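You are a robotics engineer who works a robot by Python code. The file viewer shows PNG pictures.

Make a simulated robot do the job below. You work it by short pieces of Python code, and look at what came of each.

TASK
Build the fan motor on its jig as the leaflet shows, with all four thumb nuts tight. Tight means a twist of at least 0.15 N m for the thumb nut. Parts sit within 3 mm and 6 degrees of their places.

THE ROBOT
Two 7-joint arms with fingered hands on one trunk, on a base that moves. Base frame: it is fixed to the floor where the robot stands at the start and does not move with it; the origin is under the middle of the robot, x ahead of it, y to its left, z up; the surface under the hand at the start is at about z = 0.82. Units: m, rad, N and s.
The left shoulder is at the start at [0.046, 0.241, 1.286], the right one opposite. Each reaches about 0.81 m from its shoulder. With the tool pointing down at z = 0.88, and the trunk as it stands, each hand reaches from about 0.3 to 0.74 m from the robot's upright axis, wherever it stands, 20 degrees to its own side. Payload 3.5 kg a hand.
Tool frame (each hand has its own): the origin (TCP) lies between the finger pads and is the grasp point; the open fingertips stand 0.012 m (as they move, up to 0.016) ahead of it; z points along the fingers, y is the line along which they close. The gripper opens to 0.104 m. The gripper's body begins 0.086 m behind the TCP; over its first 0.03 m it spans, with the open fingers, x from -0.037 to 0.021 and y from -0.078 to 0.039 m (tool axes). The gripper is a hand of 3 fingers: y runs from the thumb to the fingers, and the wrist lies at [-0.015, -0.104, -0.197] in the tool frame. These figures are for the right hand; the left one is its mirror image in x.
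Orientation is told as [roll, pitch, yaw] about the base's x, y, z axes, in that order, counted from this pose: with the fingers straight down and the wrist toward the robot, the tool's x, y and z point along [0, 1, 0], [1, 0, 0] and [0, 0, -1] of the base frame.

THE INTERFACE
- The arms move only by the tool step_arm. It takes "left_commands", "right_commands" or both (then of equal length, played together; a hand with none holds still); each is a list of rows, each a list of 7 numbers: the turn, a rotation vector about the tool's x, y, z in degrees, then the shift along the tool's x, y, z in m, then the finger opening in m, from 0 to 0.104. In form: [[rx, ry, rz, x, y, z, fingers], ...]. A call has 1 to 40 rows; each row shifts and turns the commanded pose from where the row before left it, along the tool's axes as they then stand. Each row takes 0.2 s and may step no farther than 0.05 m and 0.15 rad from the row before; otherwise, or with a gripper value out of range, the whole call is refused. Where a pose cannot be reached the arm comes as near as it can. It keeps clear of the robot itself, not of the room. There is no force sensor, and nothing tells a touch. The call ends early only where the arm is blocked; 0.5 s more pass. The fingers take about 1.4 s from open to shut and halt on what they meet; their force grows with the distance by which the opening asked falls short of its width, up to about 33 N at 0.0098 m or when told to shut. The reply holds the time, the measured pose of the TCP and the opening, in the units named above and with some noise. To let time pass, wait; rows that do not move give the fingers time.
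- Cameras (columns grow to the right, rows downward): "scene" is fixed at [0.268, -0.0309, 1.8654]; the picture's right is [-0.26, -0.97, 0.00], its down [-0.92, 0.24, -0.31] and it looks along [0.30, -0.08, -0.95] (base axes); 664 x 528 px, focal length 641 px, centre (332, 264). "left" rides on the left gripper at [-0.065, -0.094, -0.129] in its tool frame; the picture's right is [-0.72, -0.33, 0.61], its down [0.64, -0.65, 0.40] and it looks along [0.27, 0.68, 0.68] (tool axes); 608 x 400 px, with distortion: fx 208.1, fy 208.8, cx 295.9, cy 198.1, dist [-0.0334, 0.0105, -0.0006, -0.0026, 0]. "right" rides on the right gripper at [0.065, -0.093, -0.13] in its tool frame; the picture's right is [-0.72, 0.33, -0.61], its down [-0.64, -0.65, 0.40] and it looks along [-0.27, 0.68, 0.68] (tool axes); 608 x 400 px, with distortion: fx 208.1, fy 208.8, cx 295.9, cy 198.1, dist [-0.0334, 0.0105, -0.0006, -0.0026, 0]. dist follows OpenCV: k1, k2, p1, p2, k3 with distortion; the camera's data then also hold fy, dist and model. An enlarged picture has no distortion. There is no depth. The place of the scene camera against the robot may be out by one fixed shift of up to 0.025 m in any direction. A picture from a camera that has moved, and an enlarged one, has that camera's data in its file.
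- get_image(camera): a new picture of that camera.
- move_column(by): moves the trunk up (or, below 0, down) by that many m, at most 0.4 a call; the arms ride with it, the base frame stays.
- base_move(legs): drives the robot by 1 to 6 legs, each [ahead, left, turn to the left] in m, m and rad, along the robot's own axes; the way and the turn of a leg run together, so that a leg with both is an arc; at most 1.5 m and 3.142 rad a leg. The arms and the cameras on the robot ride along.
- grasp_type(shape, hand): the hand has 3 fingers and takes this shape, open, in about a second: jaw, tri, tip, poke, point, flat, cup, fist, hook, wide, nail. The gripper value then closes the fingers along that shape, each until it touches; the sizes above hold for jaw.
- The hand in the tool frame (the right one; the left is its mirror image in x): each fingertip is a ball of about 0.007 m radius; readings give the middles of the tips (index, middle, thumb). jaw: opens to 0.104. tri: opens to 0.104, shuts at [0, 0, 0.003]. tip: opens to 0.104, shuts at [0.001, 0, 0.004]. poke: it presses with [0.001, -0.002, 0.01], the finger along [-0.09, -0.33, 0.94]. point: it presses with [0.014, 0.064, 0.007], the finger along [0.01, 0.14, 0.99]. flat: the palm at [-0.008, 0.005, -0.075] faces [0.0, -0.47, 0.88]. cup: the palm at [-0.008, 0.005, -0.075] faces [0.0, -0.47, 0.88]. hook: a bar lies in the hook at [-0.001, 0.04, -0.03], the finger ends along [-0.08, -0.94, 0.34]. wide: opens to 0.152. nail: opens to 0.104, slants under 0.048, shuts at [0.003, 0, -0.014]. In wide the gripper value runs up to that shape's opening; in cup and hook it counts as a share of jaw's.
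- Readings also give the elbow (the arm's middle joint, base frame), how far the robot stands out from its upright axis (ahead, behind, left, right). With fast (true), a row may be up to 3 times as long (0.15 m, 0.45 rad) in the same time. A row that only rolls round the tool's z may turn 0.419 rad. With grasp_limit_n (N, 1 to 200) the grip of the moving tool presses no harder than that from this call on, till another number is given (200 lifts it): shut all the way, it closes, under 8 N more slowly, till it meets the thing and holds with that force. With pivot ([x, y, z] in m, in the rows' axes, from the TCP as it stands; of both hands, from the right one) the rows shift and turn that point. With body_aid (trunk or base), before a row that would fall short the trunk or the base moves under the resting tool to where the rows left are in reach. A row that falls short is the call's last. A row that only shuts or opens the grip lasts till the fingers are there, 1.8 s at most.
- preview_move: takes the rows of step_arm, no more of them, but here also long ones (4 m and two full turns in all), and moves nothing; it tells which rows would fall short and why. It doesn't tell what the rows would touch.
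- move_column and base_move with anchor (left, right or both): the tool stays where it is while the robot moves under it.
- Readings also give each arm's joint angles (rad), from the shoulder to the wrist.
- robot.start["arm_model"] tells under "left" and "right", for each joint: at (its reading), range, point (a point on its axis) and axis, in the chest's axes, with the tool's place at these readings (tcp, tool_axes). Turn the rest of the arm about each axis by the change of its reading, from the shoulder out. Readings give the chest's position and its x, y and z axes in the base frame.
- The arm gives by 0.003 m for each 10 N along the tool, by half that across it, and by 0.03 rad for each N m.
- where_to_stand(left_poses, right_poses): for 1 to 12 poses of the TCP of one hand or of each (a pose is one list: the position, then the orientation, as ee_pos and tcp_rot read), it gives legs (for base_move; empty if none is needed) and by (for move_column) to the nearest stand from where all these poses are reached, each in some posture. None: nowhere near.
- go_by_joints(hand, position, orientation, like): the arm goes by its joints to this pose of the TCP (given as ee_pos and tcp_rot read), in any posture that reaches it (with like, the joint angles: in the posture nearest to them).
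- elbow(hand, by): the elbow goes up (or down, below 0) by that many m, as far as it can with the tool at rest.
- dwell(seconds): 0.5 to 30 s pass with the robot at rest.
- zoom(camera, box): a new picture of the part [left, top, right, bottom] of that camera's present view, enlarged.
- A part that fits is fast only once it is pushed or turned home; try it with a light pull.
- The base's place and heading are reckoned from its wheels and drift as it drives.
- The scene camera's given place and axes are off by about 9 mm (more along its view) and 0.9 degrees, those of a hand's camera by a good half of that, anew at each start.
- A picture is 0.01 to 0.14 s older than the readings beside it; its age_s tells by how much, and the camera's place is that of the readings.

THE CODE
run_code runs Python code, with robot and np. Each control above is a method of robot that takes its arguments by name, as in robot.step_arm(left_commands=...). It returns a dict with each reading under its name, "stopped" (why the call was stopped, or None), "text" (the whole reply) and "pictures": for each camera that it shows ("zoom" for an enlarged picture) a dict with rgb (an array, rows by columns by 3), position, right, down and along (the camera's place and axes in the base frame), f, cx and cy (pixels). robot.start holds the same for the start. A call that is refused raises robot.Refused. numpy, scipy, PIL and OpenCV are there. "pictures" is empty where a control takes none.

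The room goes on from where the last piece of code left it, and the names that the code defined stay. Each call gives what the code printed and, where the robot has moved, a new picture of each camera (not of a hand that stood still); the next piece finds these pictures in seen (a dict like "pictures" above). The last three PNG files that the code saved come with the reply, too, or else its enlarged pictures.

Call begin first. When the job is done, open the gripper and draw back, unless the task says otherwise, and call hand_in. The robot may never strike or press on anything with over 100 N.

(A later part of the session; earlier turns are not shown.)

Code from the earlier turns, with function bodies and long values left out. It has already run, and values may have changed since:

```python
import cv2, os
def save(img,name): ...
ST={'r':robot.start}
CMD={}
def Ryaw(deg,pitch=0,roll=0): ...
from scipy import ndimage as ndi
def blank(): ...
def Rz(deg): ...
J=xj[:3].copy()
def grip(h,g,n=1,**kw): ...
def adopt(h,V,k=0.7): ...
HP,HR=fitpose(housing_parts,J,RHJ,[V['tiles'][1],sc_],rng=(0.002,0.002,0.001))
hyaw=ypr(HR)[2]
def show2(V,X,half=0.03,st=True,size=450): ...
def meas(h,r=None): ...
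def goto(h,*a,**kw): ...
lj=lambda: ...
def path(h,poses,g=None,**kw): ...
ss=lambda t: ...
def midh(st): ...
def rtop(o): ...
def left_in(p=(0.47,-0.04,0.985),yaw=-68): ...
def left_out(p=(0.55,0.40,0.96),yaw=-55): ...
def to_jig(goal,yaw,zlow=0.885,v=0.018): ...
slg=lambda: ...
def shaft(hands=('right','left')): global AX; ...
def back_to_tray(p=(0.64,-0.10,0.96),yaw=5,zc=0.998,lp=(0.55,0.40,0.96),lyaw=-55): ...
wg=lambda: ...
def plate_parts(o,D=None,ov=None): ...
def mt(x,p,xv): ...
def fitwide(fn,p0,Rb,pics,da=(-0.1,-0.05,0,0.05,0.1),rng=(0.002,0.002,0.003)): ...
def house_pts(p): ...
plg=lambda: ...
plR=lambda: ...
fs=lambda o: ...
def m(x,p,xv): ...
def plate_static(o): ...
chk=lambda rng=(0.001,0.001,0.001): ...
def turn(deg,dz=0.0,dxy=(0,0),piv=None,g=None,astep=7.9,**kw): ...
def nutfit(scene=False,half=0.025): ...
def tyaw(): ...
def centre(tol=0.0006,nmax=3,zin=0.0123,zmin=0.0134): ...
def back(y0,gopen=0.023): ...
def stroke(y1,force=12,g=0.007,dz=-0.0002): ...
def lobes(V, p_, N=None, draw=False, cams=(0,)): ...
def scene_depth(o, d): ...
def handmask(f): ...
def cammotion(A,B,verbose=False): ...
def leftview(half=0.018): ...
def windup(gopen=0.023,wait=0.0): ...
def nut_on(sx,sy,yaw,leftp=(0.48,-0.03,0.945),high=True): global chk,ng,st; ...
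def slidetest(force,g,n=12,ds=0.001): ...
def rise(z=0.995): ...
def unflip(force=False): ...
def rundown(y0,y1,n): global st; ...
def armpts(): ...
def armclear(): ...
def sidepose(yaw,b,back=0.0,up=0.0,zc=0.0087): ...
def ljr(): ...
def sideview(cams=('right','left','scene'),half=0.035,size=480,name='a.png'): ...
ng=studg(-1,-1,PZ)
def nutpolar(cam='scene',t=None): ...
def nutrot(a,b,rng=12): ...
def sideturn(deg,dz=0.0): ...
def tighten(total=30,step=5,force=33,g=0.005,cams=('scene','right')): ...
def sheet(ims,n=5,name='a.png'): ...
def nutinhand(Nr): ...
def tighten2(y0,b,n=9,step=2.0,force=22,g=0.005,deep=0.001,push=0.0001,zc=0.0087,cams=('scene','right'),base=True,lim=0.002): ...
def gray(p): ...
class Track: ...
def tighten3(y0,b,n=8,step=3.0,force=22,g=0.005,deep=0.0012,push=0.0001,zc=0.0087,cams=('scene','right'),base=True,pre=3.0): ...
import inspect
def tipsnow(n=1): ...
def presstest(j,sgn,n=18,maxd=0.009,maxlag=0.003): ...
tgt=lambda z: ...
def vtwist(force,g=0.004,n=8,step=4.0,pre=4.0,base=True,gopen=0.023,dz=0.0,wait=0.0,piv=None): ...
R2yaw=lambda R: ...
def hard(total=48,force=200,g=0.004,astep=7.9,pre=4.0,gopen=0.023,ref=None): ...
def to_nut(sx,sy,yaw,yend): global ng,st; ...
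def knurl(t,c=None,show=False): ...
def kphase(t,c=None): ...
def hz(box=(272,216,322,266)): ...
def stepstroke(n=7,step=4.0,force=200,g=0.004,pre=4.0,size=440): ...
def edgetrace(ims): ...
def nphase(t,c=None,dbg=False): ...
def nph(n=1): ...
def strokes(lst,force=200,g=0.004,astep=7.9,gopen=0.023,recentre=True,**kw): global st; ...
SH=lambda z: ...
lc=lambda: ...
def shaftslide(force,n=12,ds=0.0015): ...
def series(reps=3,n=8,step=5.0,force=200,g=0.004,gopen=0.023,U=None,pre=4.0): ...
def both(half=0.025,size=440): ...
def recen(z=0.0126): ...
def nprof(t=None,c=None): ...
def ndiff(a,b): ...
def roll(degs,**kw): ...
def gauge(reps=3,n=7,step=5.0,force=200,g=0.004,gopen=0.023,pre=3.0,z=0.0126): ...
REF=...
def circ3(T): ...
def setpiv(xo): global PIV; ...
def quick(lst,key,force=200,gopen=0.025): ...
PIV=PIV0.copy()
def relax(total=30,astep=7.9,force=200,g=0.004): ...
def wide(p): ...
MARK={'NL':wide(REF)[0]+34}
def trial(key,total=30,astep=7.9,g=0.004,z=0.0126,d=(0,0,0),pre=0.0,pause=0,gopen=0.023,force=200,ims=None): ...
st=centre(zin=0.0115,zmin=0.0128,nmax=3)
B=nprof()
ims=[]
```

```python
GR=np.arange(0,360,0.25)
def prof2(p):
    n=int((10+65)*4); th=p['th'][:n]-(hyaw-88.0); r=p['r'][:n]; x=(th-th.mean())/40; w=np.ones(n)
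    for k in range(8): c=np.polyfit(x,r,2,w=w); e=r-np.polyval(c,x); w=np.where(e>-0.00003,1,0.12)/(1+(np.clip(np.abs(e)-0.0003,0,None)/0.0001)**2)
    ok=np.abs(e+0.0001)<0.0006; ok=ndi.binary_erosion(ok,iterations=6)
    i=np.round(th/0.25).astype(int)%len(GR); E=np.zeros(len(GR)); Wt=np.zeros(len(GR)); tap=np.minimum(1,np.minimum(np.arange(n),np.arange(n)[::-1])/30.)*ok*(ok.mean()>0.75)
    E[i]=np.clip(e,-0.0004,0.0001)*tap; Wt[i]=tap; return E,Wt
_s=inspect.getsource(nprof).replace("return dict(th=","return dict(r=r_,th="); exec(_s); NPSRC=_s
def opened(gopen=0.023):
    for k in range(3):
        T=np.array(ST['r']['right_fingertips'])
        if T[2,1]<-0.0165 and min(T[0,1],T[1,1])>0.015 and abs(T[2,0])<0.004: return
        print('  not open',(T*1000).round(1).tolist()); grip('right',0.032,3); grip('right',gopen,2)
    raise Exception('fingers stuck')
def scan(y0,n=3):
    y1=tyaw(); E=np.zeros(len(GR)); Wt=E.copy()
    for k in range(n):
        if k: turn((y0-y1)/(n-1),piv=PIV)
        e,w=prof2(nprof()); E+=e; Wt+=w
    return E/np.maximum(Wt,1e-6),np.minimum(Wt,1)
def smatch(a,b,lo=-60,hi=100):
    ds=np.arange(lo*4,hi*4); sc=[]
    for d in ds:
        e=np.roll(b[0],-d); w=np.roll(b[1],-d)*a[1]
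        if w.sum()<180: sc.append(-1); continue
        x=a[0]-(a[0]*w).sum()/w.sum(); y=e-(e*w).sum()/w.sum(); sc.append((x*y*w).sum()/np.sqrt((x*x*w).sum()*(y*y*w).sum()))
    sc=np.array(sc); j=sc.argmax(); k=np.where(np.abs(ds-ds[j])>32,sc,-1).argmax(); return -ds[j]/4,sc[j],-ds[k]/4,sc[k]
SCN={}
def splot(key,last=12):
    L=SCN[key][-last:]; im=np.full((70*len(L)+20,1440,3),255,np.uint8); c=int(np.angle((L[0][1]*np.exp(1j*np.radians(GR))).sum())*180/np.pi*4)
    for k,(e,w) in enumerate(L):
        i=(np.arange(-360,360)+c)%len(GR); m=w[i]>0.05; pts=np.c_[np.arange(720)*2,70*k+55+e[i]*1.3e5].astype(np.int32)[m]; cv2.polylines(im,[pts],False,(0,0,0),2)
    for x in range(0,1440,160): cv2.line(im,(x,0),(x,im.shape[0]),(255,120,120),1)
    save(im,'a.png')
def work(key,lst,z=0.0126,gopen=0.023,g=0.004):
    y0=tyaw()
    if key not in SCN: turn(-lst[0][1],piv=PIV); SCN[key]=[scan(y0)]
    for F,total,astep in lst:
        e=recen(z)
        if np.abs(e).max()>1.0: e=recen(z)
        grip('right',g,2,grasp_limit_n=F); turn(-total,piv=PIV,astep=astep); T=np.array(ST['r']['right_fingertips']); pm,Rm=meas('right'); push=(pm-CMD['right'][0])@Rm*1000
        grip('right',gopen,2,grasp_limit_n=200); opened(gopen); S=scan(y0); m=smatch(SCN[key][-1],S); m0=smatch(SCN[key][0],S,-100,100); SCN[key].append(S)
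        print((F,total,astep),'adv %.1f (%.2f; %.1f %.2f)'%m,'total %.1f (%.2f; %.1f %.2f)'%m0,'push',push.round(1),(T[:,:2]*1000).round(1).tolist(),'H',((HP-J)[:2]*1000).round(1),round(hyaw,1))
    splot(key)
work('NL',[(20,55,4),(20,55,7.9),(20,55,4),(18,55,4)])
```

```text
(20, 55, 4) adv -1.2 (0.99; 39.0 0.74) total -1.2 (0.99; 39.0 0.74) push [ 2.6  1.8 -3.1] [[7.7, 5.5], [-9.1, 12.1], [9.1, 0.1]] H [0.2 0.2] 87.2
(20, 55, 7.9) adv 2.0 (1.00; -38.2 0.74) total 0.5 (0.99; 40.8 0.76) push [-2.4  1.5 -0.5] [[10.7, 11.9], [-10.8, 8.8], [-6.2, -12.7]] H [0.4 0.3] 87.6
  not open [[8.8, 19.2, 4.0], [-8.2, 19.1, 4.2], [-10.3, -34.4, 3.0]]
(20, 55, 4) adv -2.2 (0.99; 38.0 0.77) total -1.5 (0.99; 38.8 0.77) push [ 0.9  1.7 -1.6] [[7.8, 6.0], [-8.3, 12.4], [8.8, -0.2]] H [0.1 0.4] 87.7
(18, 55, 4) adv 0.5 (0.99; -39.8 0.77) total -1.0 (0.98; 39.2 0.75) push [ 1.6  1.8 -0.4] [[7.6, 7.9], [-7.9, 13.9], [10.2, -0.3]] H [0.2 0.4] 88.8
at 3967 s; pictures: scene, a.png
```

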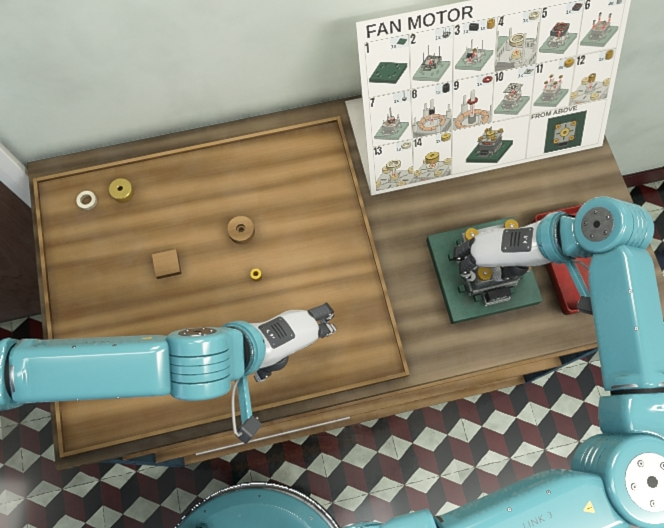

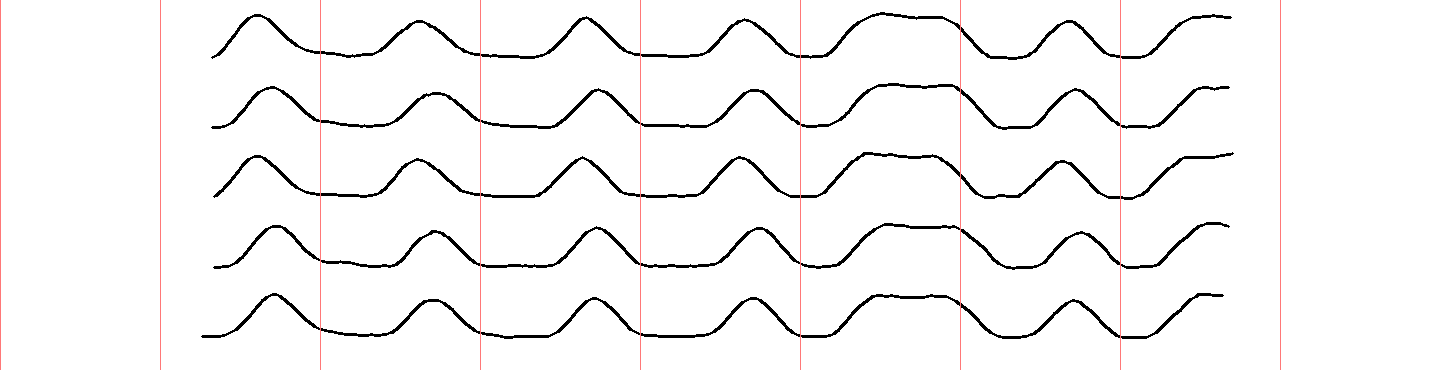

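```python
if to_nut(-1,-1,-3,-62):
    work('NR',[(20,55,4),(20,55,7.9),(24,55,4),(20,55,4)])
```

```text
every row is in reach
right fingertips at the last pose, as now bent (base frame): [[0.52, -0.385, 0.93], [0.505, -0.395, 0.93], [0.492, -0.357, 0.931]] [-0.138, 1.197, 0.942, 1.728, 1.314, -1.541, -0.087]
  servo err [-0.6  0.  -0.8] rot 0.41
  h -0.07 xy [ 0.1 -0.6] tilt [-0.3 -0. ] hand err [-0.  -0.2 -0.2] sc 2.30 H [ 0.2 -0.1] 88.1 t 3975.6
(20, 55, 4) adv 17.8 (0.99; 58.0 0.81) total 17.8 (0.99; 58.0 0.81) push [2.3 1.1 0.8] [[8.2, 8.6], [-9.6, 14.6], [-3.3, -13.1]] H [ 0.2 -0.1] 88.1
(20, 55, 7.9) adv 7.0 (0.99; 47.5 0.90) total 24.8 (0.99; 65.2 0.88) push [-2.2  2.5 -0. ] [[9.0, 10.8], [-9.0, 11.6], [-4.9, -14.5]] H [ 0.2 -0.4] 88.3
(24, 55, 4) adv 6.5 (0.99; 46.8 0.96) total 31.2 (0.99; 71.2 0.97) push [-1.5 -0.4  0.2] [[11.0, 11.2], [-9.7, 11.8], [-3.5, -12.8]] H [ 1.  -0.4] 88.3
(20, 55, 4) adv 0.2 (0.99; -39.8 0.98) total 31.5 (0.99; 71.8 0.97) push [-0.2  0.7  0.5] [[10.2, 10.1], [-9.0, 13.0], [3.0, -14.3]] H [ 1.  -0.6] 88.3
at 4019 s; pictures: scene, right, a.png
```

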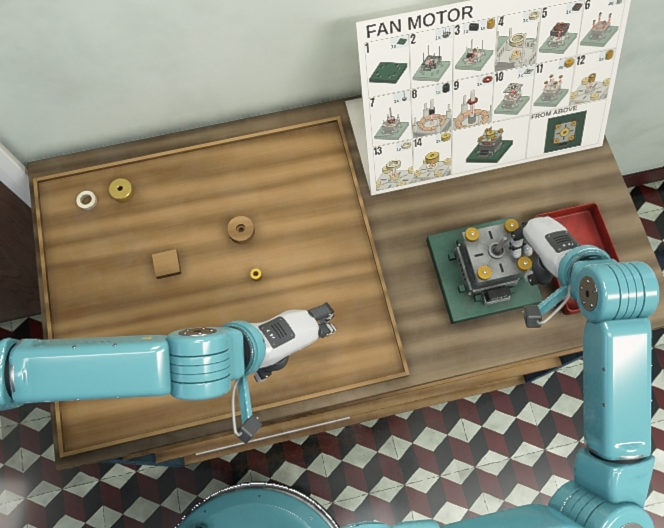

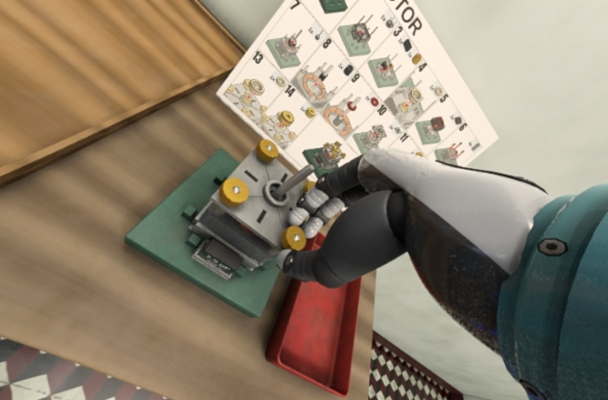

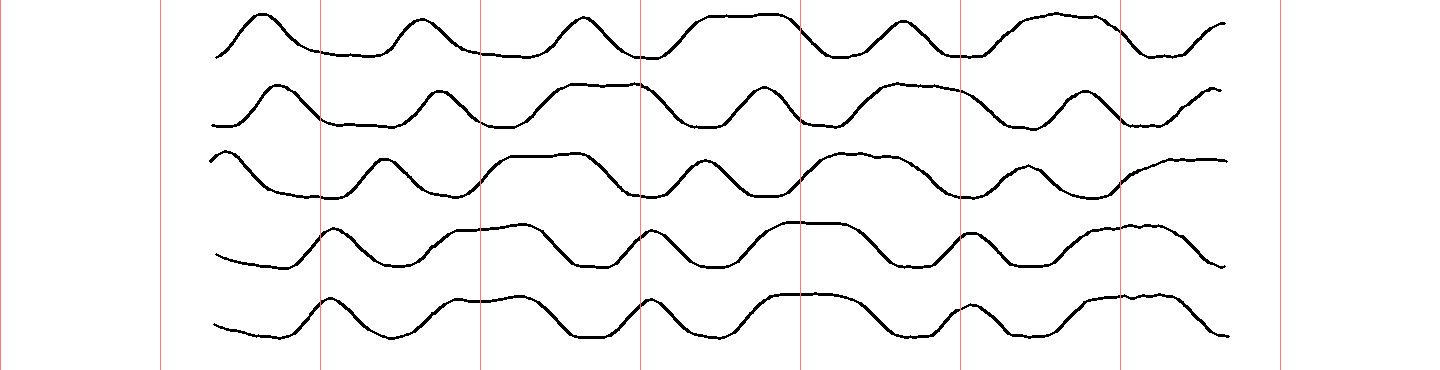

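```python
work('NR',[(24,58,4),(22,58,3),(24,58,7.9),(26,58,4),(18,58,3),(22,58,4)])
```

```text
(24, 58, 4) adv 0.2 (0.99; -39.8 0.97) total 31.8 (0.99; 72.0 0.94) push [-4.8  1.6  0.5] [[9.0, 14.5], [-8.8, 8.1], [-2.0, -12.9]] H [ 1.  -0.6] 88.4
(22, 58, 3) adv -0.2 (0.99; -40.2 0.96) total 31.5 (0.99; 71.8 0.92) push [ 3.4  2.7 -0.6] [[8.0, 7.9], [-9.1, 13.9], [8.5, -0.4]] H [ 1.  -0.6] 88.4
(24, 58, 7.9) adv 47.2 (0.99; 7.2 0.99) total 38.8 (0.99; 78.8 0.99) push [0.5 0.  2.1] [[9.2, 10.9], [-8.5, 12.5], [-3.3, -14.3]] H [ 0.1 -0.5] 88.4
  not open [[8.4, 17.7, 3.3], [-9.0, 17.9, 3.5], [-2.2, -12.5, 0.8]]
(26, 58, 4) adv 46.2 (0.99; -33.8 0.98) total 45.2 (0.99; 5.2 0.84) push [-5.1  3.1 -0.5] [[10.9, 8.4], [-9.7, 1.8], [-3.7, -2.0]] H [ 0.1 -0.6] 88.3
(18, 58, 3) adv -0.2 (0.99; -40.5 0.98) total 45.0 (0.99; 5.0 0.83) push [ 3.1  3.3 -2.5] [[8.0, 7.4], [-8.0, 13.3], [11.3, 2.8]] H [ 1.  -0.5] 88.3
  not open [[10.0, 19.9, 4.3], [-10.3, 12.3, 1.0], [-2.6, -16.3, 2.1]]
(22, 58, 4) adv -0.2 (0.99; -80.5 0.98) total 44.5 (0.99; 4.8 0.85) push [-4.3  1.7 -1.5] [[9.6, 14.2], [-9.6, 5.7], [-4.1, -11.0]] H [ 0.  -0.5] 88.3
at 4085 s; pictures: scene, a.png
```

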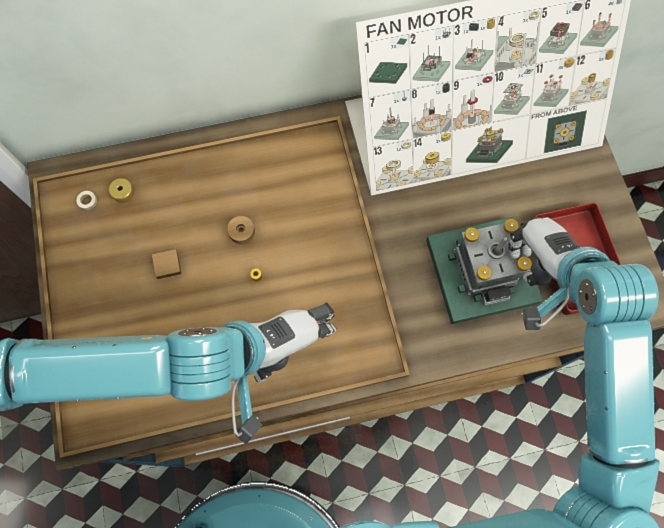

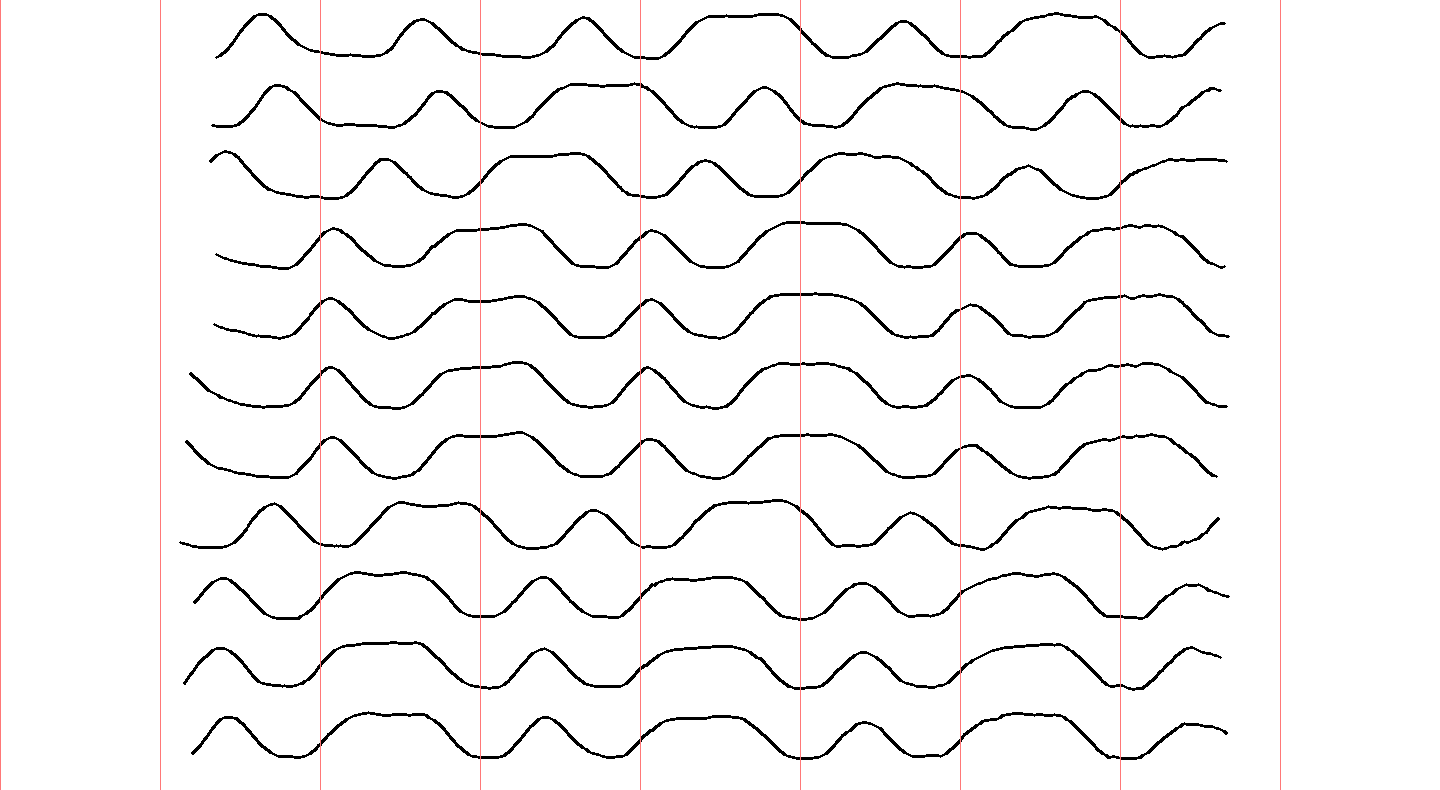

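```python
if to_nut(1,1,0,-60):
    work('FL',[(20,56,4),(20,56,7.9),(24,56,7.9),(22,56,4),(24,56,7.9)])
```

```text
every row is in reach
right fingertips at the last pose, as now bent (base frame): [[0.583, -0.328, 0.931], [0.567, -0.336, 0.931], [0.556, -0.299, 0.932]] [-0.29, 1.424, 0.808, 1.765, 1.424, -1.26, 0.106]
  servo err [-1.9 -1.5  0.6] rot 0.91
  servo err [0.7 0.  0.7] rot 0.59
  h 0.08 xy [ 0.  -0.5] tilt [-0.  -0.2] hand err [ 0.2 -0.2  0.1] sc 2.17 H [0.6 0. ] 88.8 t 4095.5
(20, 56, 4) adv -0.5 (1.00; 40.2 0.93) total -0.5 (1.00; 40.2 0.93) push [ 3.   2.4 -2.5] [[7.5, 5.7], [-8.2, 13.0], [9.4, 0.3]] H [0.6 0.1] 88.8
(20, 56, 7.9) adv 1.8 (0.99; -39.0 0.92) total 1.2 (1.00; 41.8 0.91) push [ 2.4  4.6 -0.9] [[7.1, 6.4], [-9.2, 9.9], [11.5, 2.9]] H [ 0.2 -0.1] 88.9
(24, 56, 7.9) adv -5.0 (0.96; -45.2 0.91) total -3.8 (0.97; -43.8 0.91) push [0.5 1.2 0.2] [[9.5, 10.0], [-9.4, 10.9], [-1.4, -10.7]] H [0.1 0.3] 88.8
(22, 56, 4) adv 1.8 (0.95; 42.0 0.93) total -2.0 (0.99; 38.5 0.93) push [ 3.6  0.5 -0.8] [[9.1, 4.2], [-7.2, 14.0], [-1.0, -8.6]] H [0.3 0.4] 88.9
(24, 56, 7.9) adv 4.5 (0.98; -36.0 0.91) total 2.5 (0.99; 43.0 0.90) push [1.4 0.8 0.1] [[8.4, 6.6], [-7.7, 11.8], [-5.0, -9.2]] H [0.3 0.1] 89.1
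at 4148 s; pictures: scene, right, a.png
```

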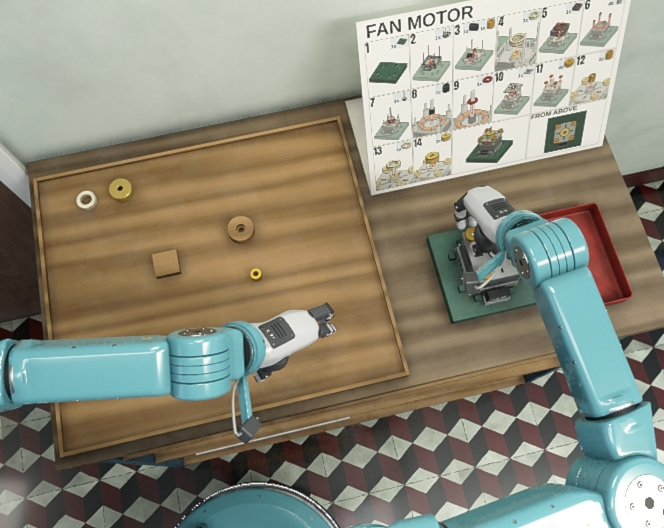

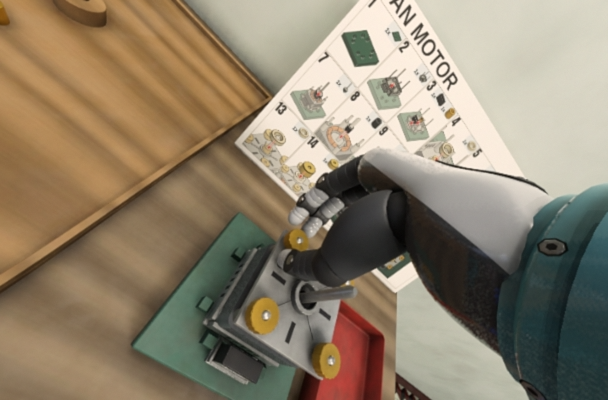

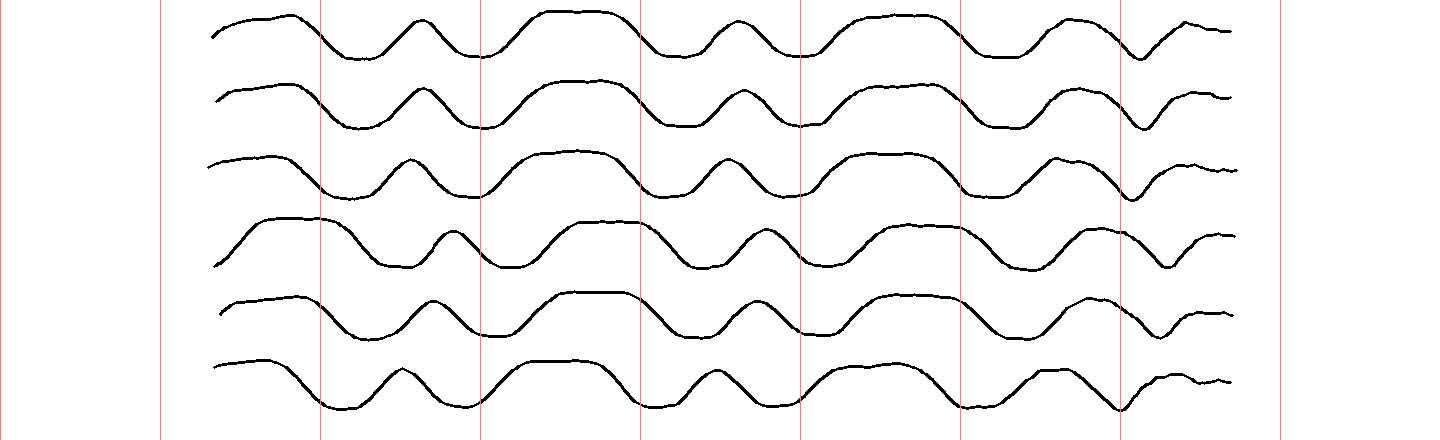

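```python
print(path('right',[(CMD['right'][0],Ryaw(y)) for y in range(-5,-95,-5)],preview=True)[:300])
```

```text
every row is in reach
right fingertips at the last pose, as now bent (base frame): [[0.576, -0.333, 0.93], [0.558, -0.332, 0.93], [0.567, -0.295, 0.931]]
at 4148 s; pictures: scene
```

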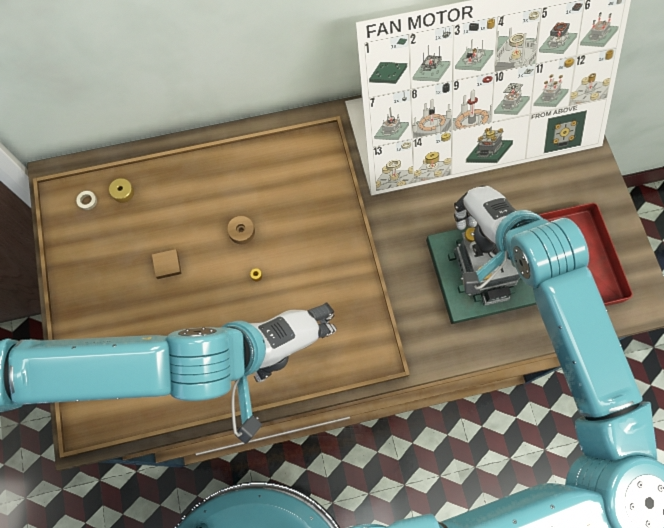

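```python
turn(-28-tyaw(),piv=PIV); st=centre(zin=0.0115,zmin=0.0126,nmax=3); adopt('right',st[0],1.0)
work('FL',[(22,56,7.9),(24,56,7.9),(24,56,4),(20,56,4),(26,56,7.9)])
```

```text
h -0.05 xy [ 0.4 -0.8] tilt [ 0.1 -0.3] hand err [-0.1 -0.6  0. ] sc 2.11 H [ 0.4 -0. ] 88.7 t 4149.4
(22, 56, 7.9) adv 1.8 (0.99; -38.0 0.99) total 4.2 (0.99; -35.8 0.98) push [4.1 0.3 1.2] [[7.5, 6.0], [-9.0, 13.7], [3.8, -6.1]] H [ 0.5 -0.1] 88.6
(24, 56, 7.9) adv 0.5 (1.00; -39.2 0.99) total -35.2 (0.98; 4.8 0.98) push [4.  1.1 0. ] [[7.3, 4.6], [-9.9, 13.5], [9.5, -3.9]] H [-0.6 -0.2] 88.8
(24, 56, 4) adv -3.2 (0.99; 36.5 0.99) total 1.5 (0.99; -38.5 0.98) push [2.8 1.8 0.6] [[7.9, 6.3], [-9.2, 10.8], [8.6, -5.4]] H [ 0.1 -0.3] 88.7
(20, 56, 4) adv -0.5 (1.00; -40.2 0.99) total 1.0 (0.99; -38.8 0.98) push [ 5.8  2.8 -2. ] [[7.9, 4.5], [-7.6, 12.4], [9.4, -1.0]] H [-0.3 -0.5] 88.5
(26, 56, 7.9) adv 0.8 (1.00; 40.5 0.99) total 1.8 (0.99; -38.0 0.98) push [ 4.   1.5 -0.6] [[7.4, 5.7], [-8.6, 8.2], [9.8, 3.1]] H [-0.2 -0.4] 88.5
at 4195 s; pictures: scene, right, a.png
```

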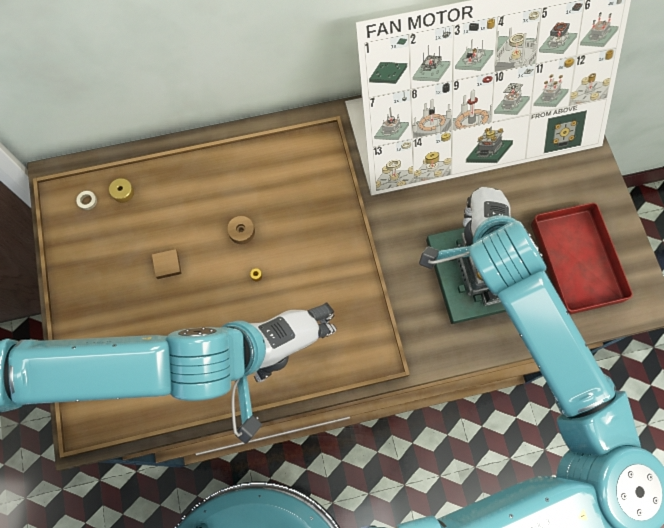

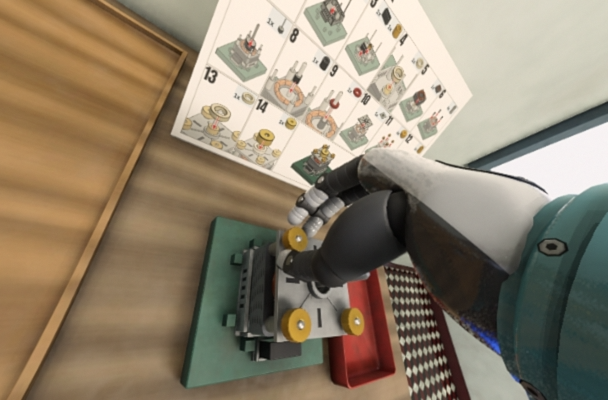

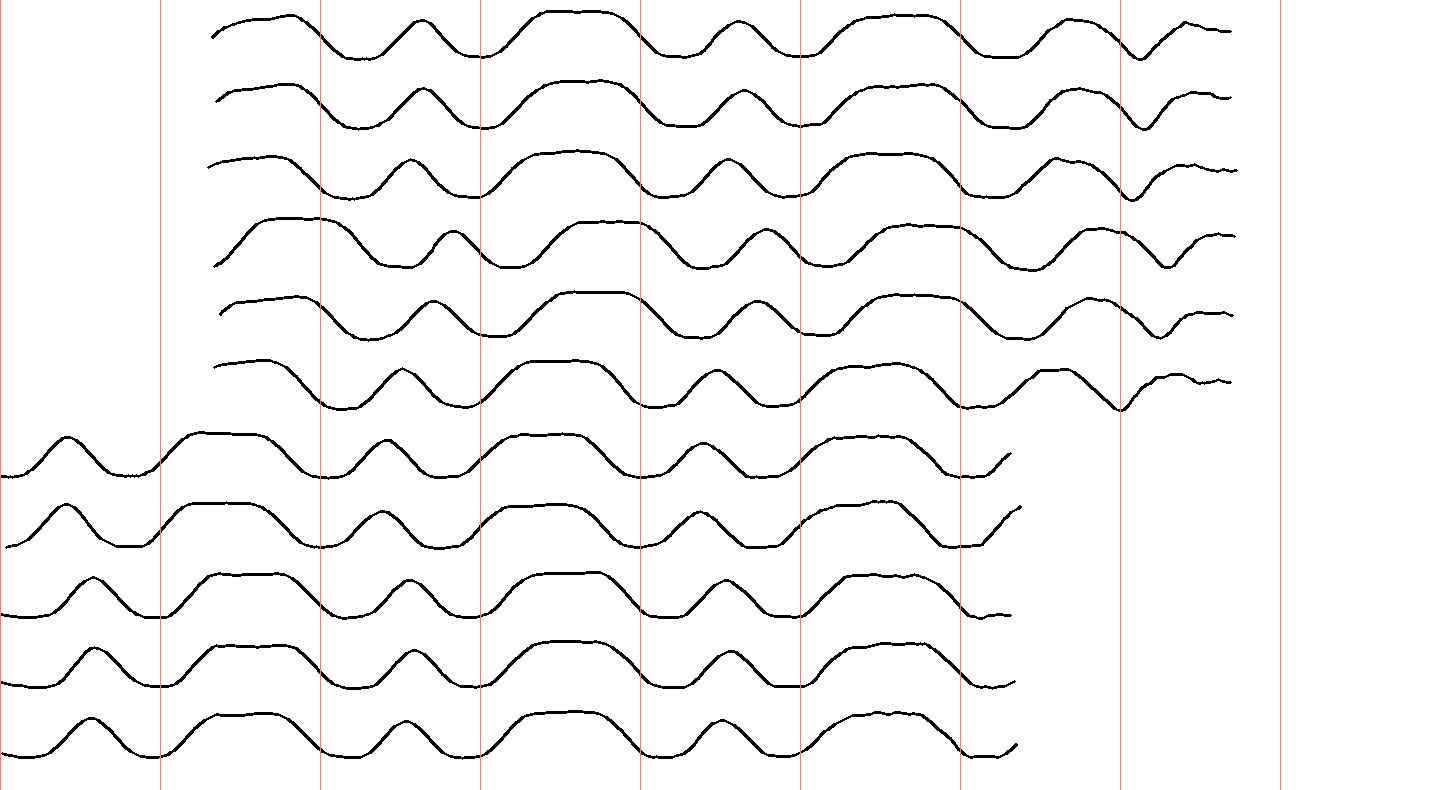

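```python
def work(key,lst,z=0.0126,gopen=0.023,g=0.004):
    y0=tyaw()
    if key not in SCN: turn(-lst[0][1],piv=PIV); SCN[key]=[scan(y0)]
    for F,total,astep,dx in lst:
        e=recen(z)
        if np.abs(e).max()>1.0: e=recen(z)
        grip('right',g,2,grasp_limit_n=F); p,R,_=CMD['right']; c=p+R@PIV; n=int(np.ceil(total/astep)); d=np.array([dx*0.001,0,0]); poses=[]
        for i in range(1,n+1): Q=Rz(-total*i/n); poses.append((c+Q@(p-c)+Q@R@d*min(1,2.5*i/n),Q@R))
        path('right',poses); T=np.array(ST['r']['right_fingertips']); pm,Rm=meas('right'); push=(pm-CMD['right'][0])@Rm*1000
        grip('right',gopen,2,grasp_limit_n=200)
        if dx: goto('right',CMD['right'][0]-CMD['right'][1]@d,verbose=False)
        opened(gopen); S=scan(y0); m=smatch(SCN[key][-1],S,-19,20); mm=smatch(SCN[key][-1],S); m0=smatch(SCN[key][0],S,-100,100); SCN[key].append(S)
        print((F,total,astep,dx),'adv %.1f (%.2f)'%m[:2],'wide %.1f (%.2f)'%mm[:2],'total %.1f (%.2f; %.1f %.2f)'%m0,'push',push.round(1),(T[:,:2]*1000).round(1).tolist(),'H',((HP-J)[:2]*1000).round(1),round(hyaw,1))
    splot(key)
print('NR vs NL',smatch(SCN['NL'][-1],SCN['NR'][-1],-180,180),'FL vs NR',smatch(SCN['NR'][-1],SCN['FL'][-1],-180,180),smatch(SCN['NR'][-1],SCN['FL'][0],-180,180))
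work('FL',[(22,56,7.9,-1.5),(24,56,7.9,-2.5),(22,56,5,-2.5),(24,56,7.9,-2)])
```

```text
NR vs NL (np.float64(131.0), np.float64(0.9909308043863464), np.float64(91.25), np.float64(0.8117943335958392)) FL vs NR (np.float64(16.5), np.float64(0.9894207479402377), np.float64(-23.0), np.float64(0.9885137866317868)) (np.float64(54.75), np.float64(0.9806363999665242), np.float64(14.75), np.float64(0.9795271105014005))
(22, 56, 7.9, -1.5) adv 0.5 (1.00) wide 0.5 (1.00) total 2.5 (0.99; -37.5 0.98) push [-0.9 -0.5  1.7] [[8.2, 12.6], [-9.9, 3.0], [-0.1, -7.9]] H [-0.1 -0.2] 88.7
(24, 56, 7.9, -2.5) adv 1.5 (0.99) wide 1.5 (0.99) total 4.0 (0.99; -36.2 0.98) push [-2.3  2.1  0.7] [[10.2, 11.2], [-9.9, 1.5], [-4.8, -6.6]] H [0.2 0. ] 88.1
(22, 56, 5, -2.5) adv 8.2 (0.98) wide 8.2 (0.98) total 12.2 (0.98; -27.8 0.97) push [-1.9  3.9  0.6] [[9.8, 10.6], [-8.7, 3.2], [-8.1, 0.7]] H [0.3 0.1] 88.0
(24, 56, 7.9, -2) adv 0.0 (0.99) wide 0.0 (0.99) total 12.0 (0.98; -28.0 0.96) push [-0.7  0.8  0.5] [[8.8, 11.0], [-8.5, 8.3], [-3.8, -10.8]] H [0.2 0.2] 87.6
at 4231 s; pictures: scene, a.png
```

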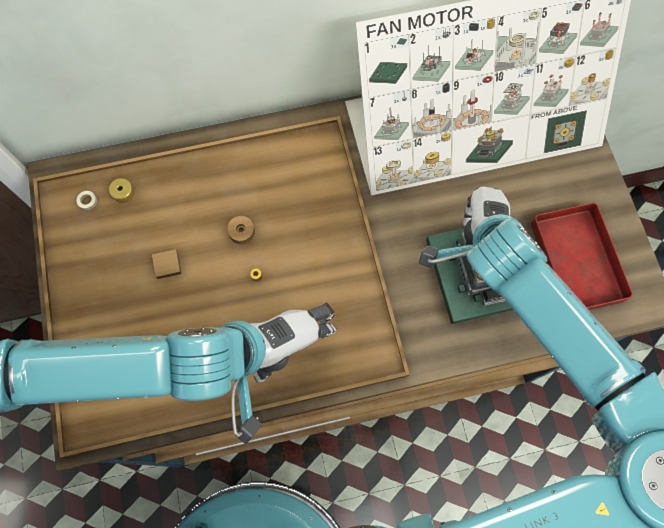

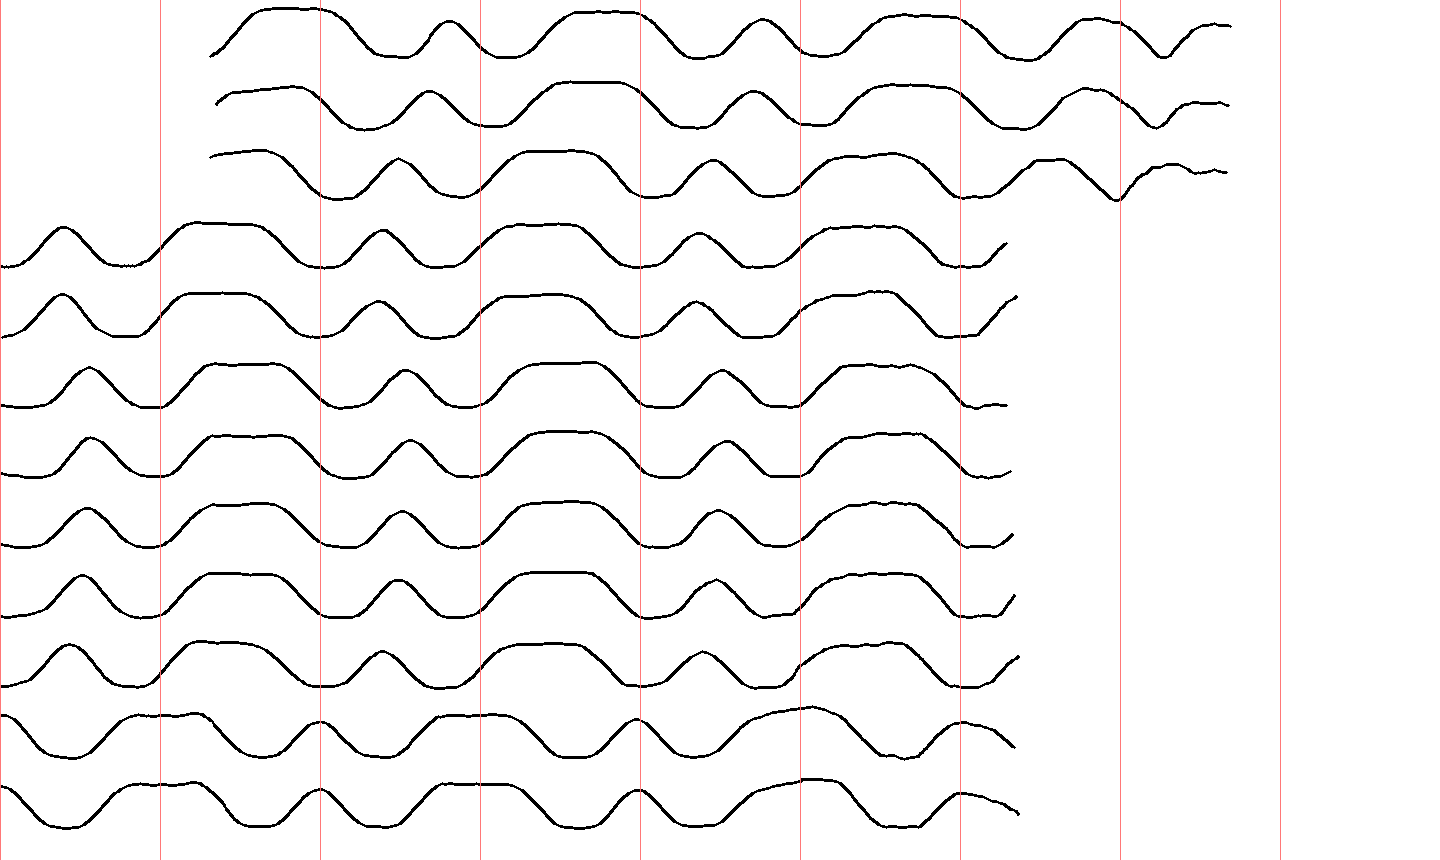

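```python
work('FL',[(22,56,7.9,-1.2),(20,56,5,-1.5),(24,56,7.9,-1.2),(22,56,5,-2)],z=0.0118)
```

```text
(22, 56, 7.9, -1.2) adv -4.2 (0.99) wide -44.0 (0.99) total -31.8 (0.98; 8.0 0.98) push [3.8 0.9 0.2] [[7.7, 5.0], [-9.1, 12.4], [7.2, -3.4]] H [0.3 0. ] 87.6
(20, 56, 5, -1.5) adv -1.5 (0.99) wide -1.5 (0.99) total 6.5 (0.98; -33.5 0.98) push [1.1 1.2 0.6] [[7.9, 8.9], [-9.0, 8.3], [-2.2, -11.7]] H [-0.4 -0.1] 87.5
(24, 56, 7.9, -1.2) adv 2.0 (0.99) wide 2.0 (0.99) total -31.5 (0.98; 8.5 0.98) push [ 1.1  1.1 -0.7] [[9.3, 8.9], [-8.9, 8.2], [-2.5, -11.0]] H [-0.4 -0.1] 87.5
(22, 56, 5, -2) adv 2.2 (0.95) wide 42.0 (0.98) total -29.5 (0.93; 10.5 0.93) push [ 3.2  0.7 -0.9] [[8.3, 6.4], [-9.4, 10.9], [1.2, -10.9]] H [ 0.3 -0.2] 88.4
at 4269 s; pictures: scene, a.png
```

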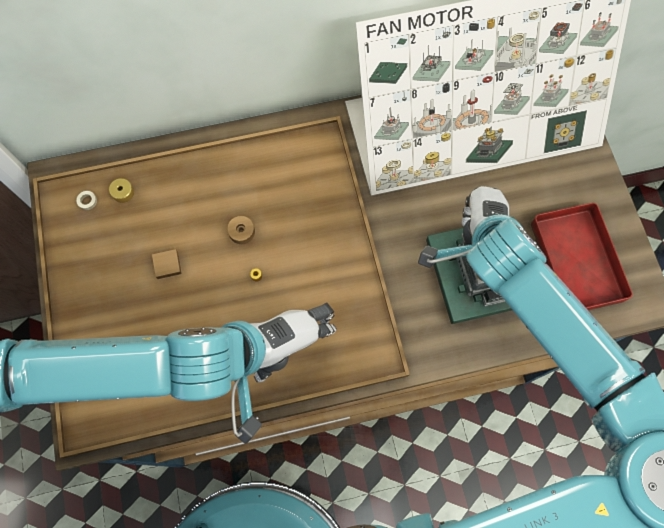

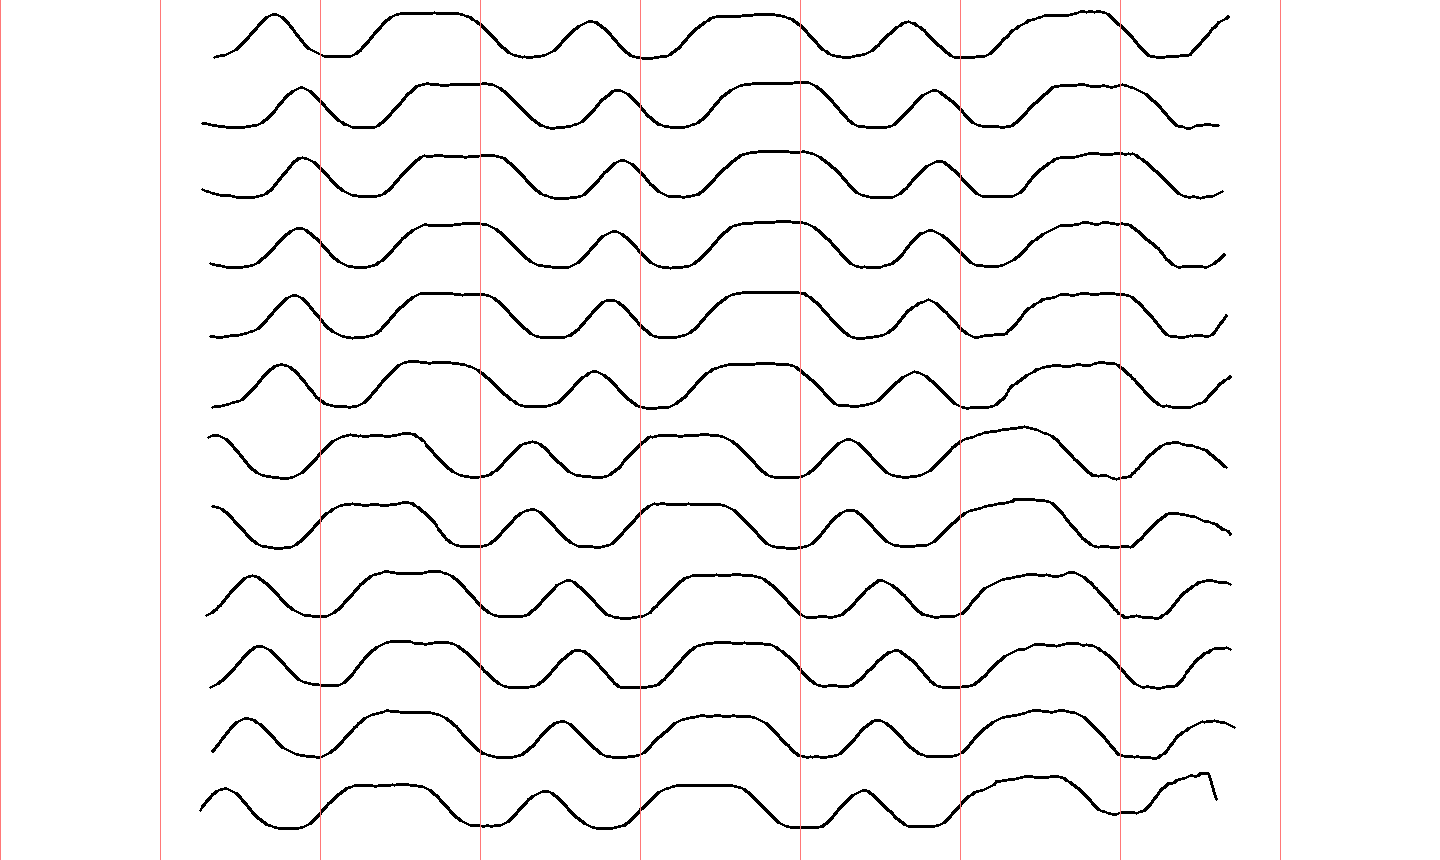

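```python
turn(-tyaw(),piv=PIV)
ok=to_nut(1,-1,50,-8); print(ok)
if ok: show2(st[0],ng()+[0,0,0.012],0.03,st=False,size=500)
else: blank()
```

```text
every row is in reach
right fingertips at the last pose, as now bent (base frame): [[0.585, -0.37, 0.929], [0.584, -0.388, 0.929], [0.546, -0.375, 0.93]] [1.297, 1.196, -0.374, 0.836, 1.564, -1.834, -1.239]
  servo err [ 0.8  1.1 -0.6] rot 0.24
  servo err [0.5 0.2 0.6] rot 0.31
  h 0.12 xy [-0.2  0.1] tilt [-0.1 -0.2] hand err [ 0.1 -0.3  0.4] sc 2.20 H [-0.4 -0.2] 88.2 t 4280.3
True
at 4280 s; pictures: scene, right, a.png
```

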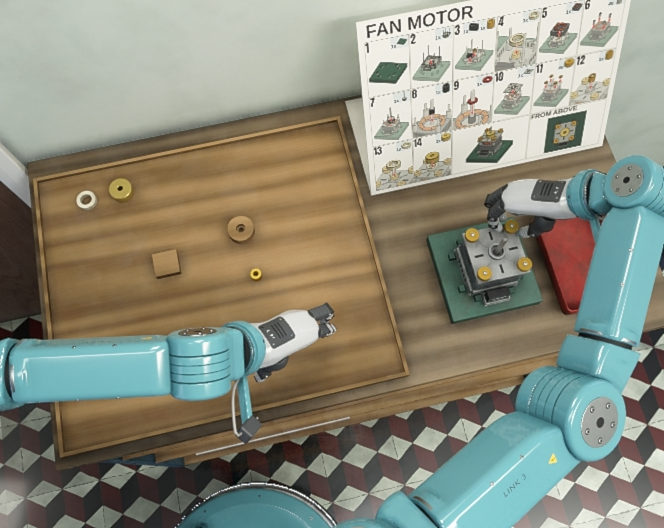

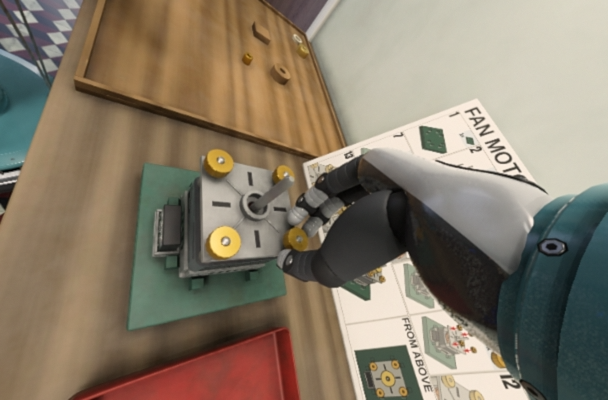

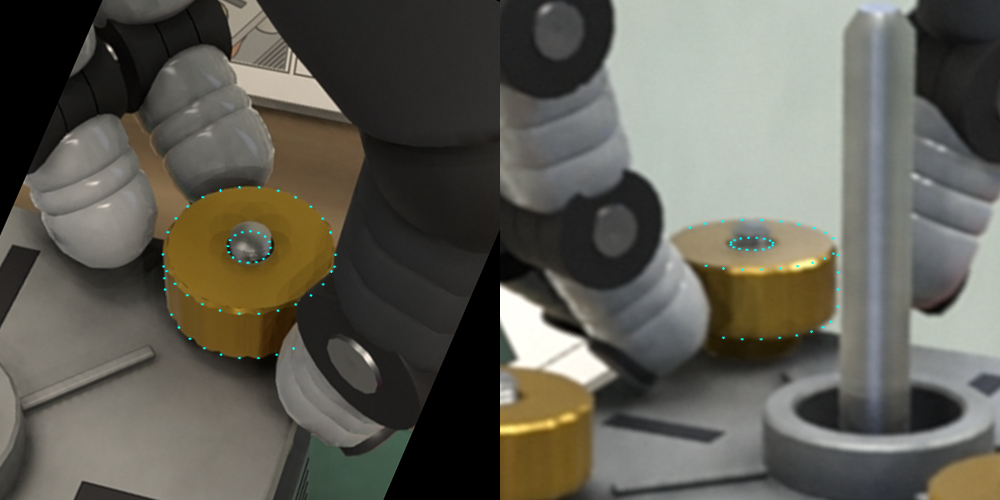

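```python
work('FR',[(18,55,7.9,0),(20,55,4,0),(22,55,7.9,0),(24,55,4,-0.5),(24,55,7.9,-0.5)])
```

```text
(18, 55, 7.9, 0) adv 18.8 (0.98) wide 18.8 (0.98) total 18.8 (0.98; 38.5 0.98) push [-2.5  1.4 -0.2] [[8.7, 12.2], [-9.4, 12.4], [-3.8, -14.6]] H [-0.3 -0.2] 88.3
(20, 55, 4, 0) adv -3.2 (0.98) wide -3.2 (0.98) total 35.5 (0.97; 15.5 0.97) push [ 3.3  4.7 -1.5] [[6.9, 4.7], [-8.1, 12.5], [8.7, -2.3]] H [ 0.2 -0.3] 88.3
(22, 55, 7.9, 0) adv 13.5 (0.98) wide 13.5 (0.98) total 28.8 (0.99; 48.8 0.97) push [-0.8  0.6  0.2] [[8.2, 11.0], [-8.3, 14.3], [-2.8, -13.1]] H [ 0.3 -0. ] 88.5
(24, 55, 4, -0.5) adv 2.2 (1.00) wide 2.2 (1.00) total 31.0 (0.99; 11.5 0.78) push [-3.4 -0.   0.5] [[8.8, 14.0], [-9.9, 9.5], [-3.5, -12.3]] H [ 0.7 -0.2] 88.3
(24, 55, 7.9, -0.5) adv 8.0 (0.99) wide 8.0 (0.99) total 39.0 (0.98; -1.0 0.78) push [ 0.4 -0.4  0.1] [[10.0, 11.7], [-7.5, 13.1], [-5.8, -13.7]] H [0.7 0.4] 88.3
at 4330 s; pictures: scene, a.png
```

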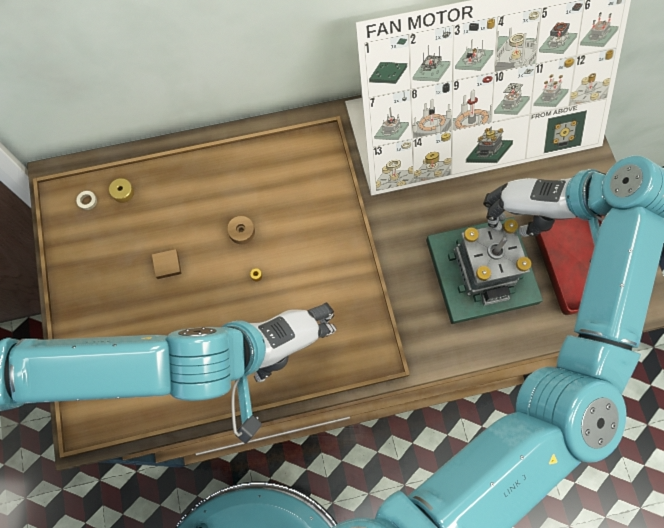

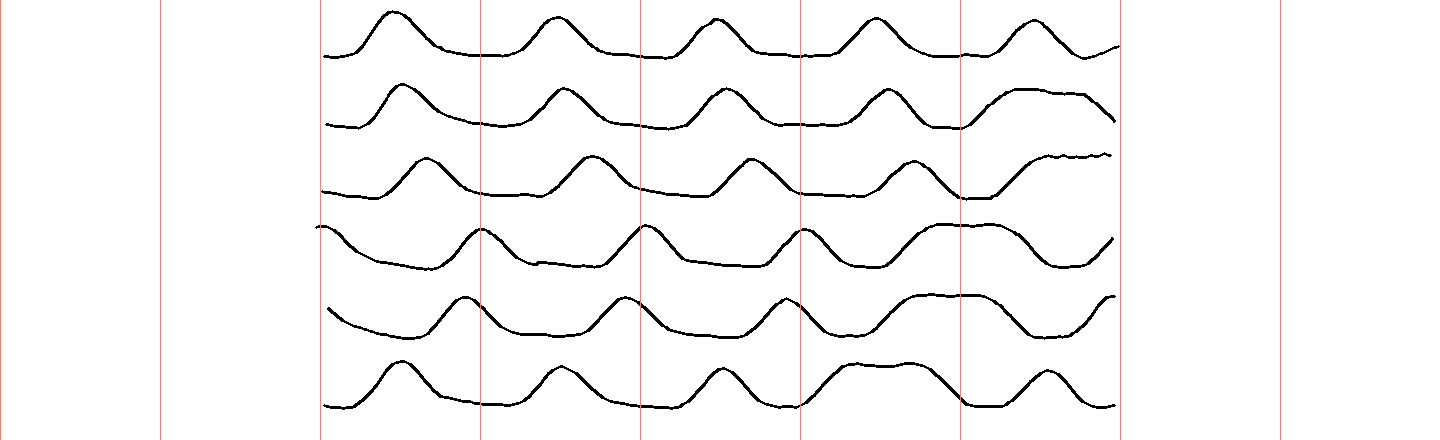

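```python
_s=inspect.getsource(work).replace("path('right',poses); T=","(path('right',poses) if astep<8 else roll([total/n]*n)); T="); exec(_s); WSRC=_s
work('FR',[(24,55,7.9,-0.5),(24,55,14,0),(26,55,14,0),(24,55,19,0),(26,55,7.9,-0.5)])
```

```text
(24, 55, 7.9, -0.5) adv -1.0 (1.00) wide -1.0 (1.00) total 38.0 (0.98; -2.0 0.79) push [-6.1  4.  -3.9] [[7.7, 10.3], [-8.9, 6.8], [-1.1, -0.4]] H [0.7 0.4] 88.2
(24, 55, 14, 0) adv -0.5 (1.00) wide -0.5 (1.00) total 37.8 (0.98; -2.2 0.80) push [-3.7 -0.6  1.3] [[8.6, 13.7], [-9.8, 7.9], [-6.2, -10.0]] H [-0.1  0.5] 88.2
(26, 55, 14, 0) adv 2.0 (1.00) wide 2.0 (1.00) total 39.8 (0.98; -0.2 0.78) push [ 0.8 -0.4  0.5] [[9.4, 9.4], [-10.8, 13.3], [-6.8, -12.3]] H [-0.   0.9] 88.1
  not open [[8.8, 18.6, 3.3], [-9.4, 19.7, 3.1], [-1.7, -12.8, 0.7]]
(24, 55, 19, 0) adv 18.8 (0.99) wide 18.8 (0.99) total 18.5 (0.76; 38.5 0.71) push [-3.8  2.8 -1.5] [[9.1, 10.8], [-9.0, 5.4], [-3.9, 0.5]] H [0.7 0.7] 87.9
(26, 55, 7.9, -0.5) adv 0.2 (0.99) wide 0.2 (0.99) total 18.8 (0.77; 39.0 0.74) push [-4.   1.3  0.1] [[9.0, 14.1], [-8.6, 9.3], [-5.4, -11.4]] H [-0.1 -0.2] 88.0
at 4373 s; pictures: scene, a.png
```

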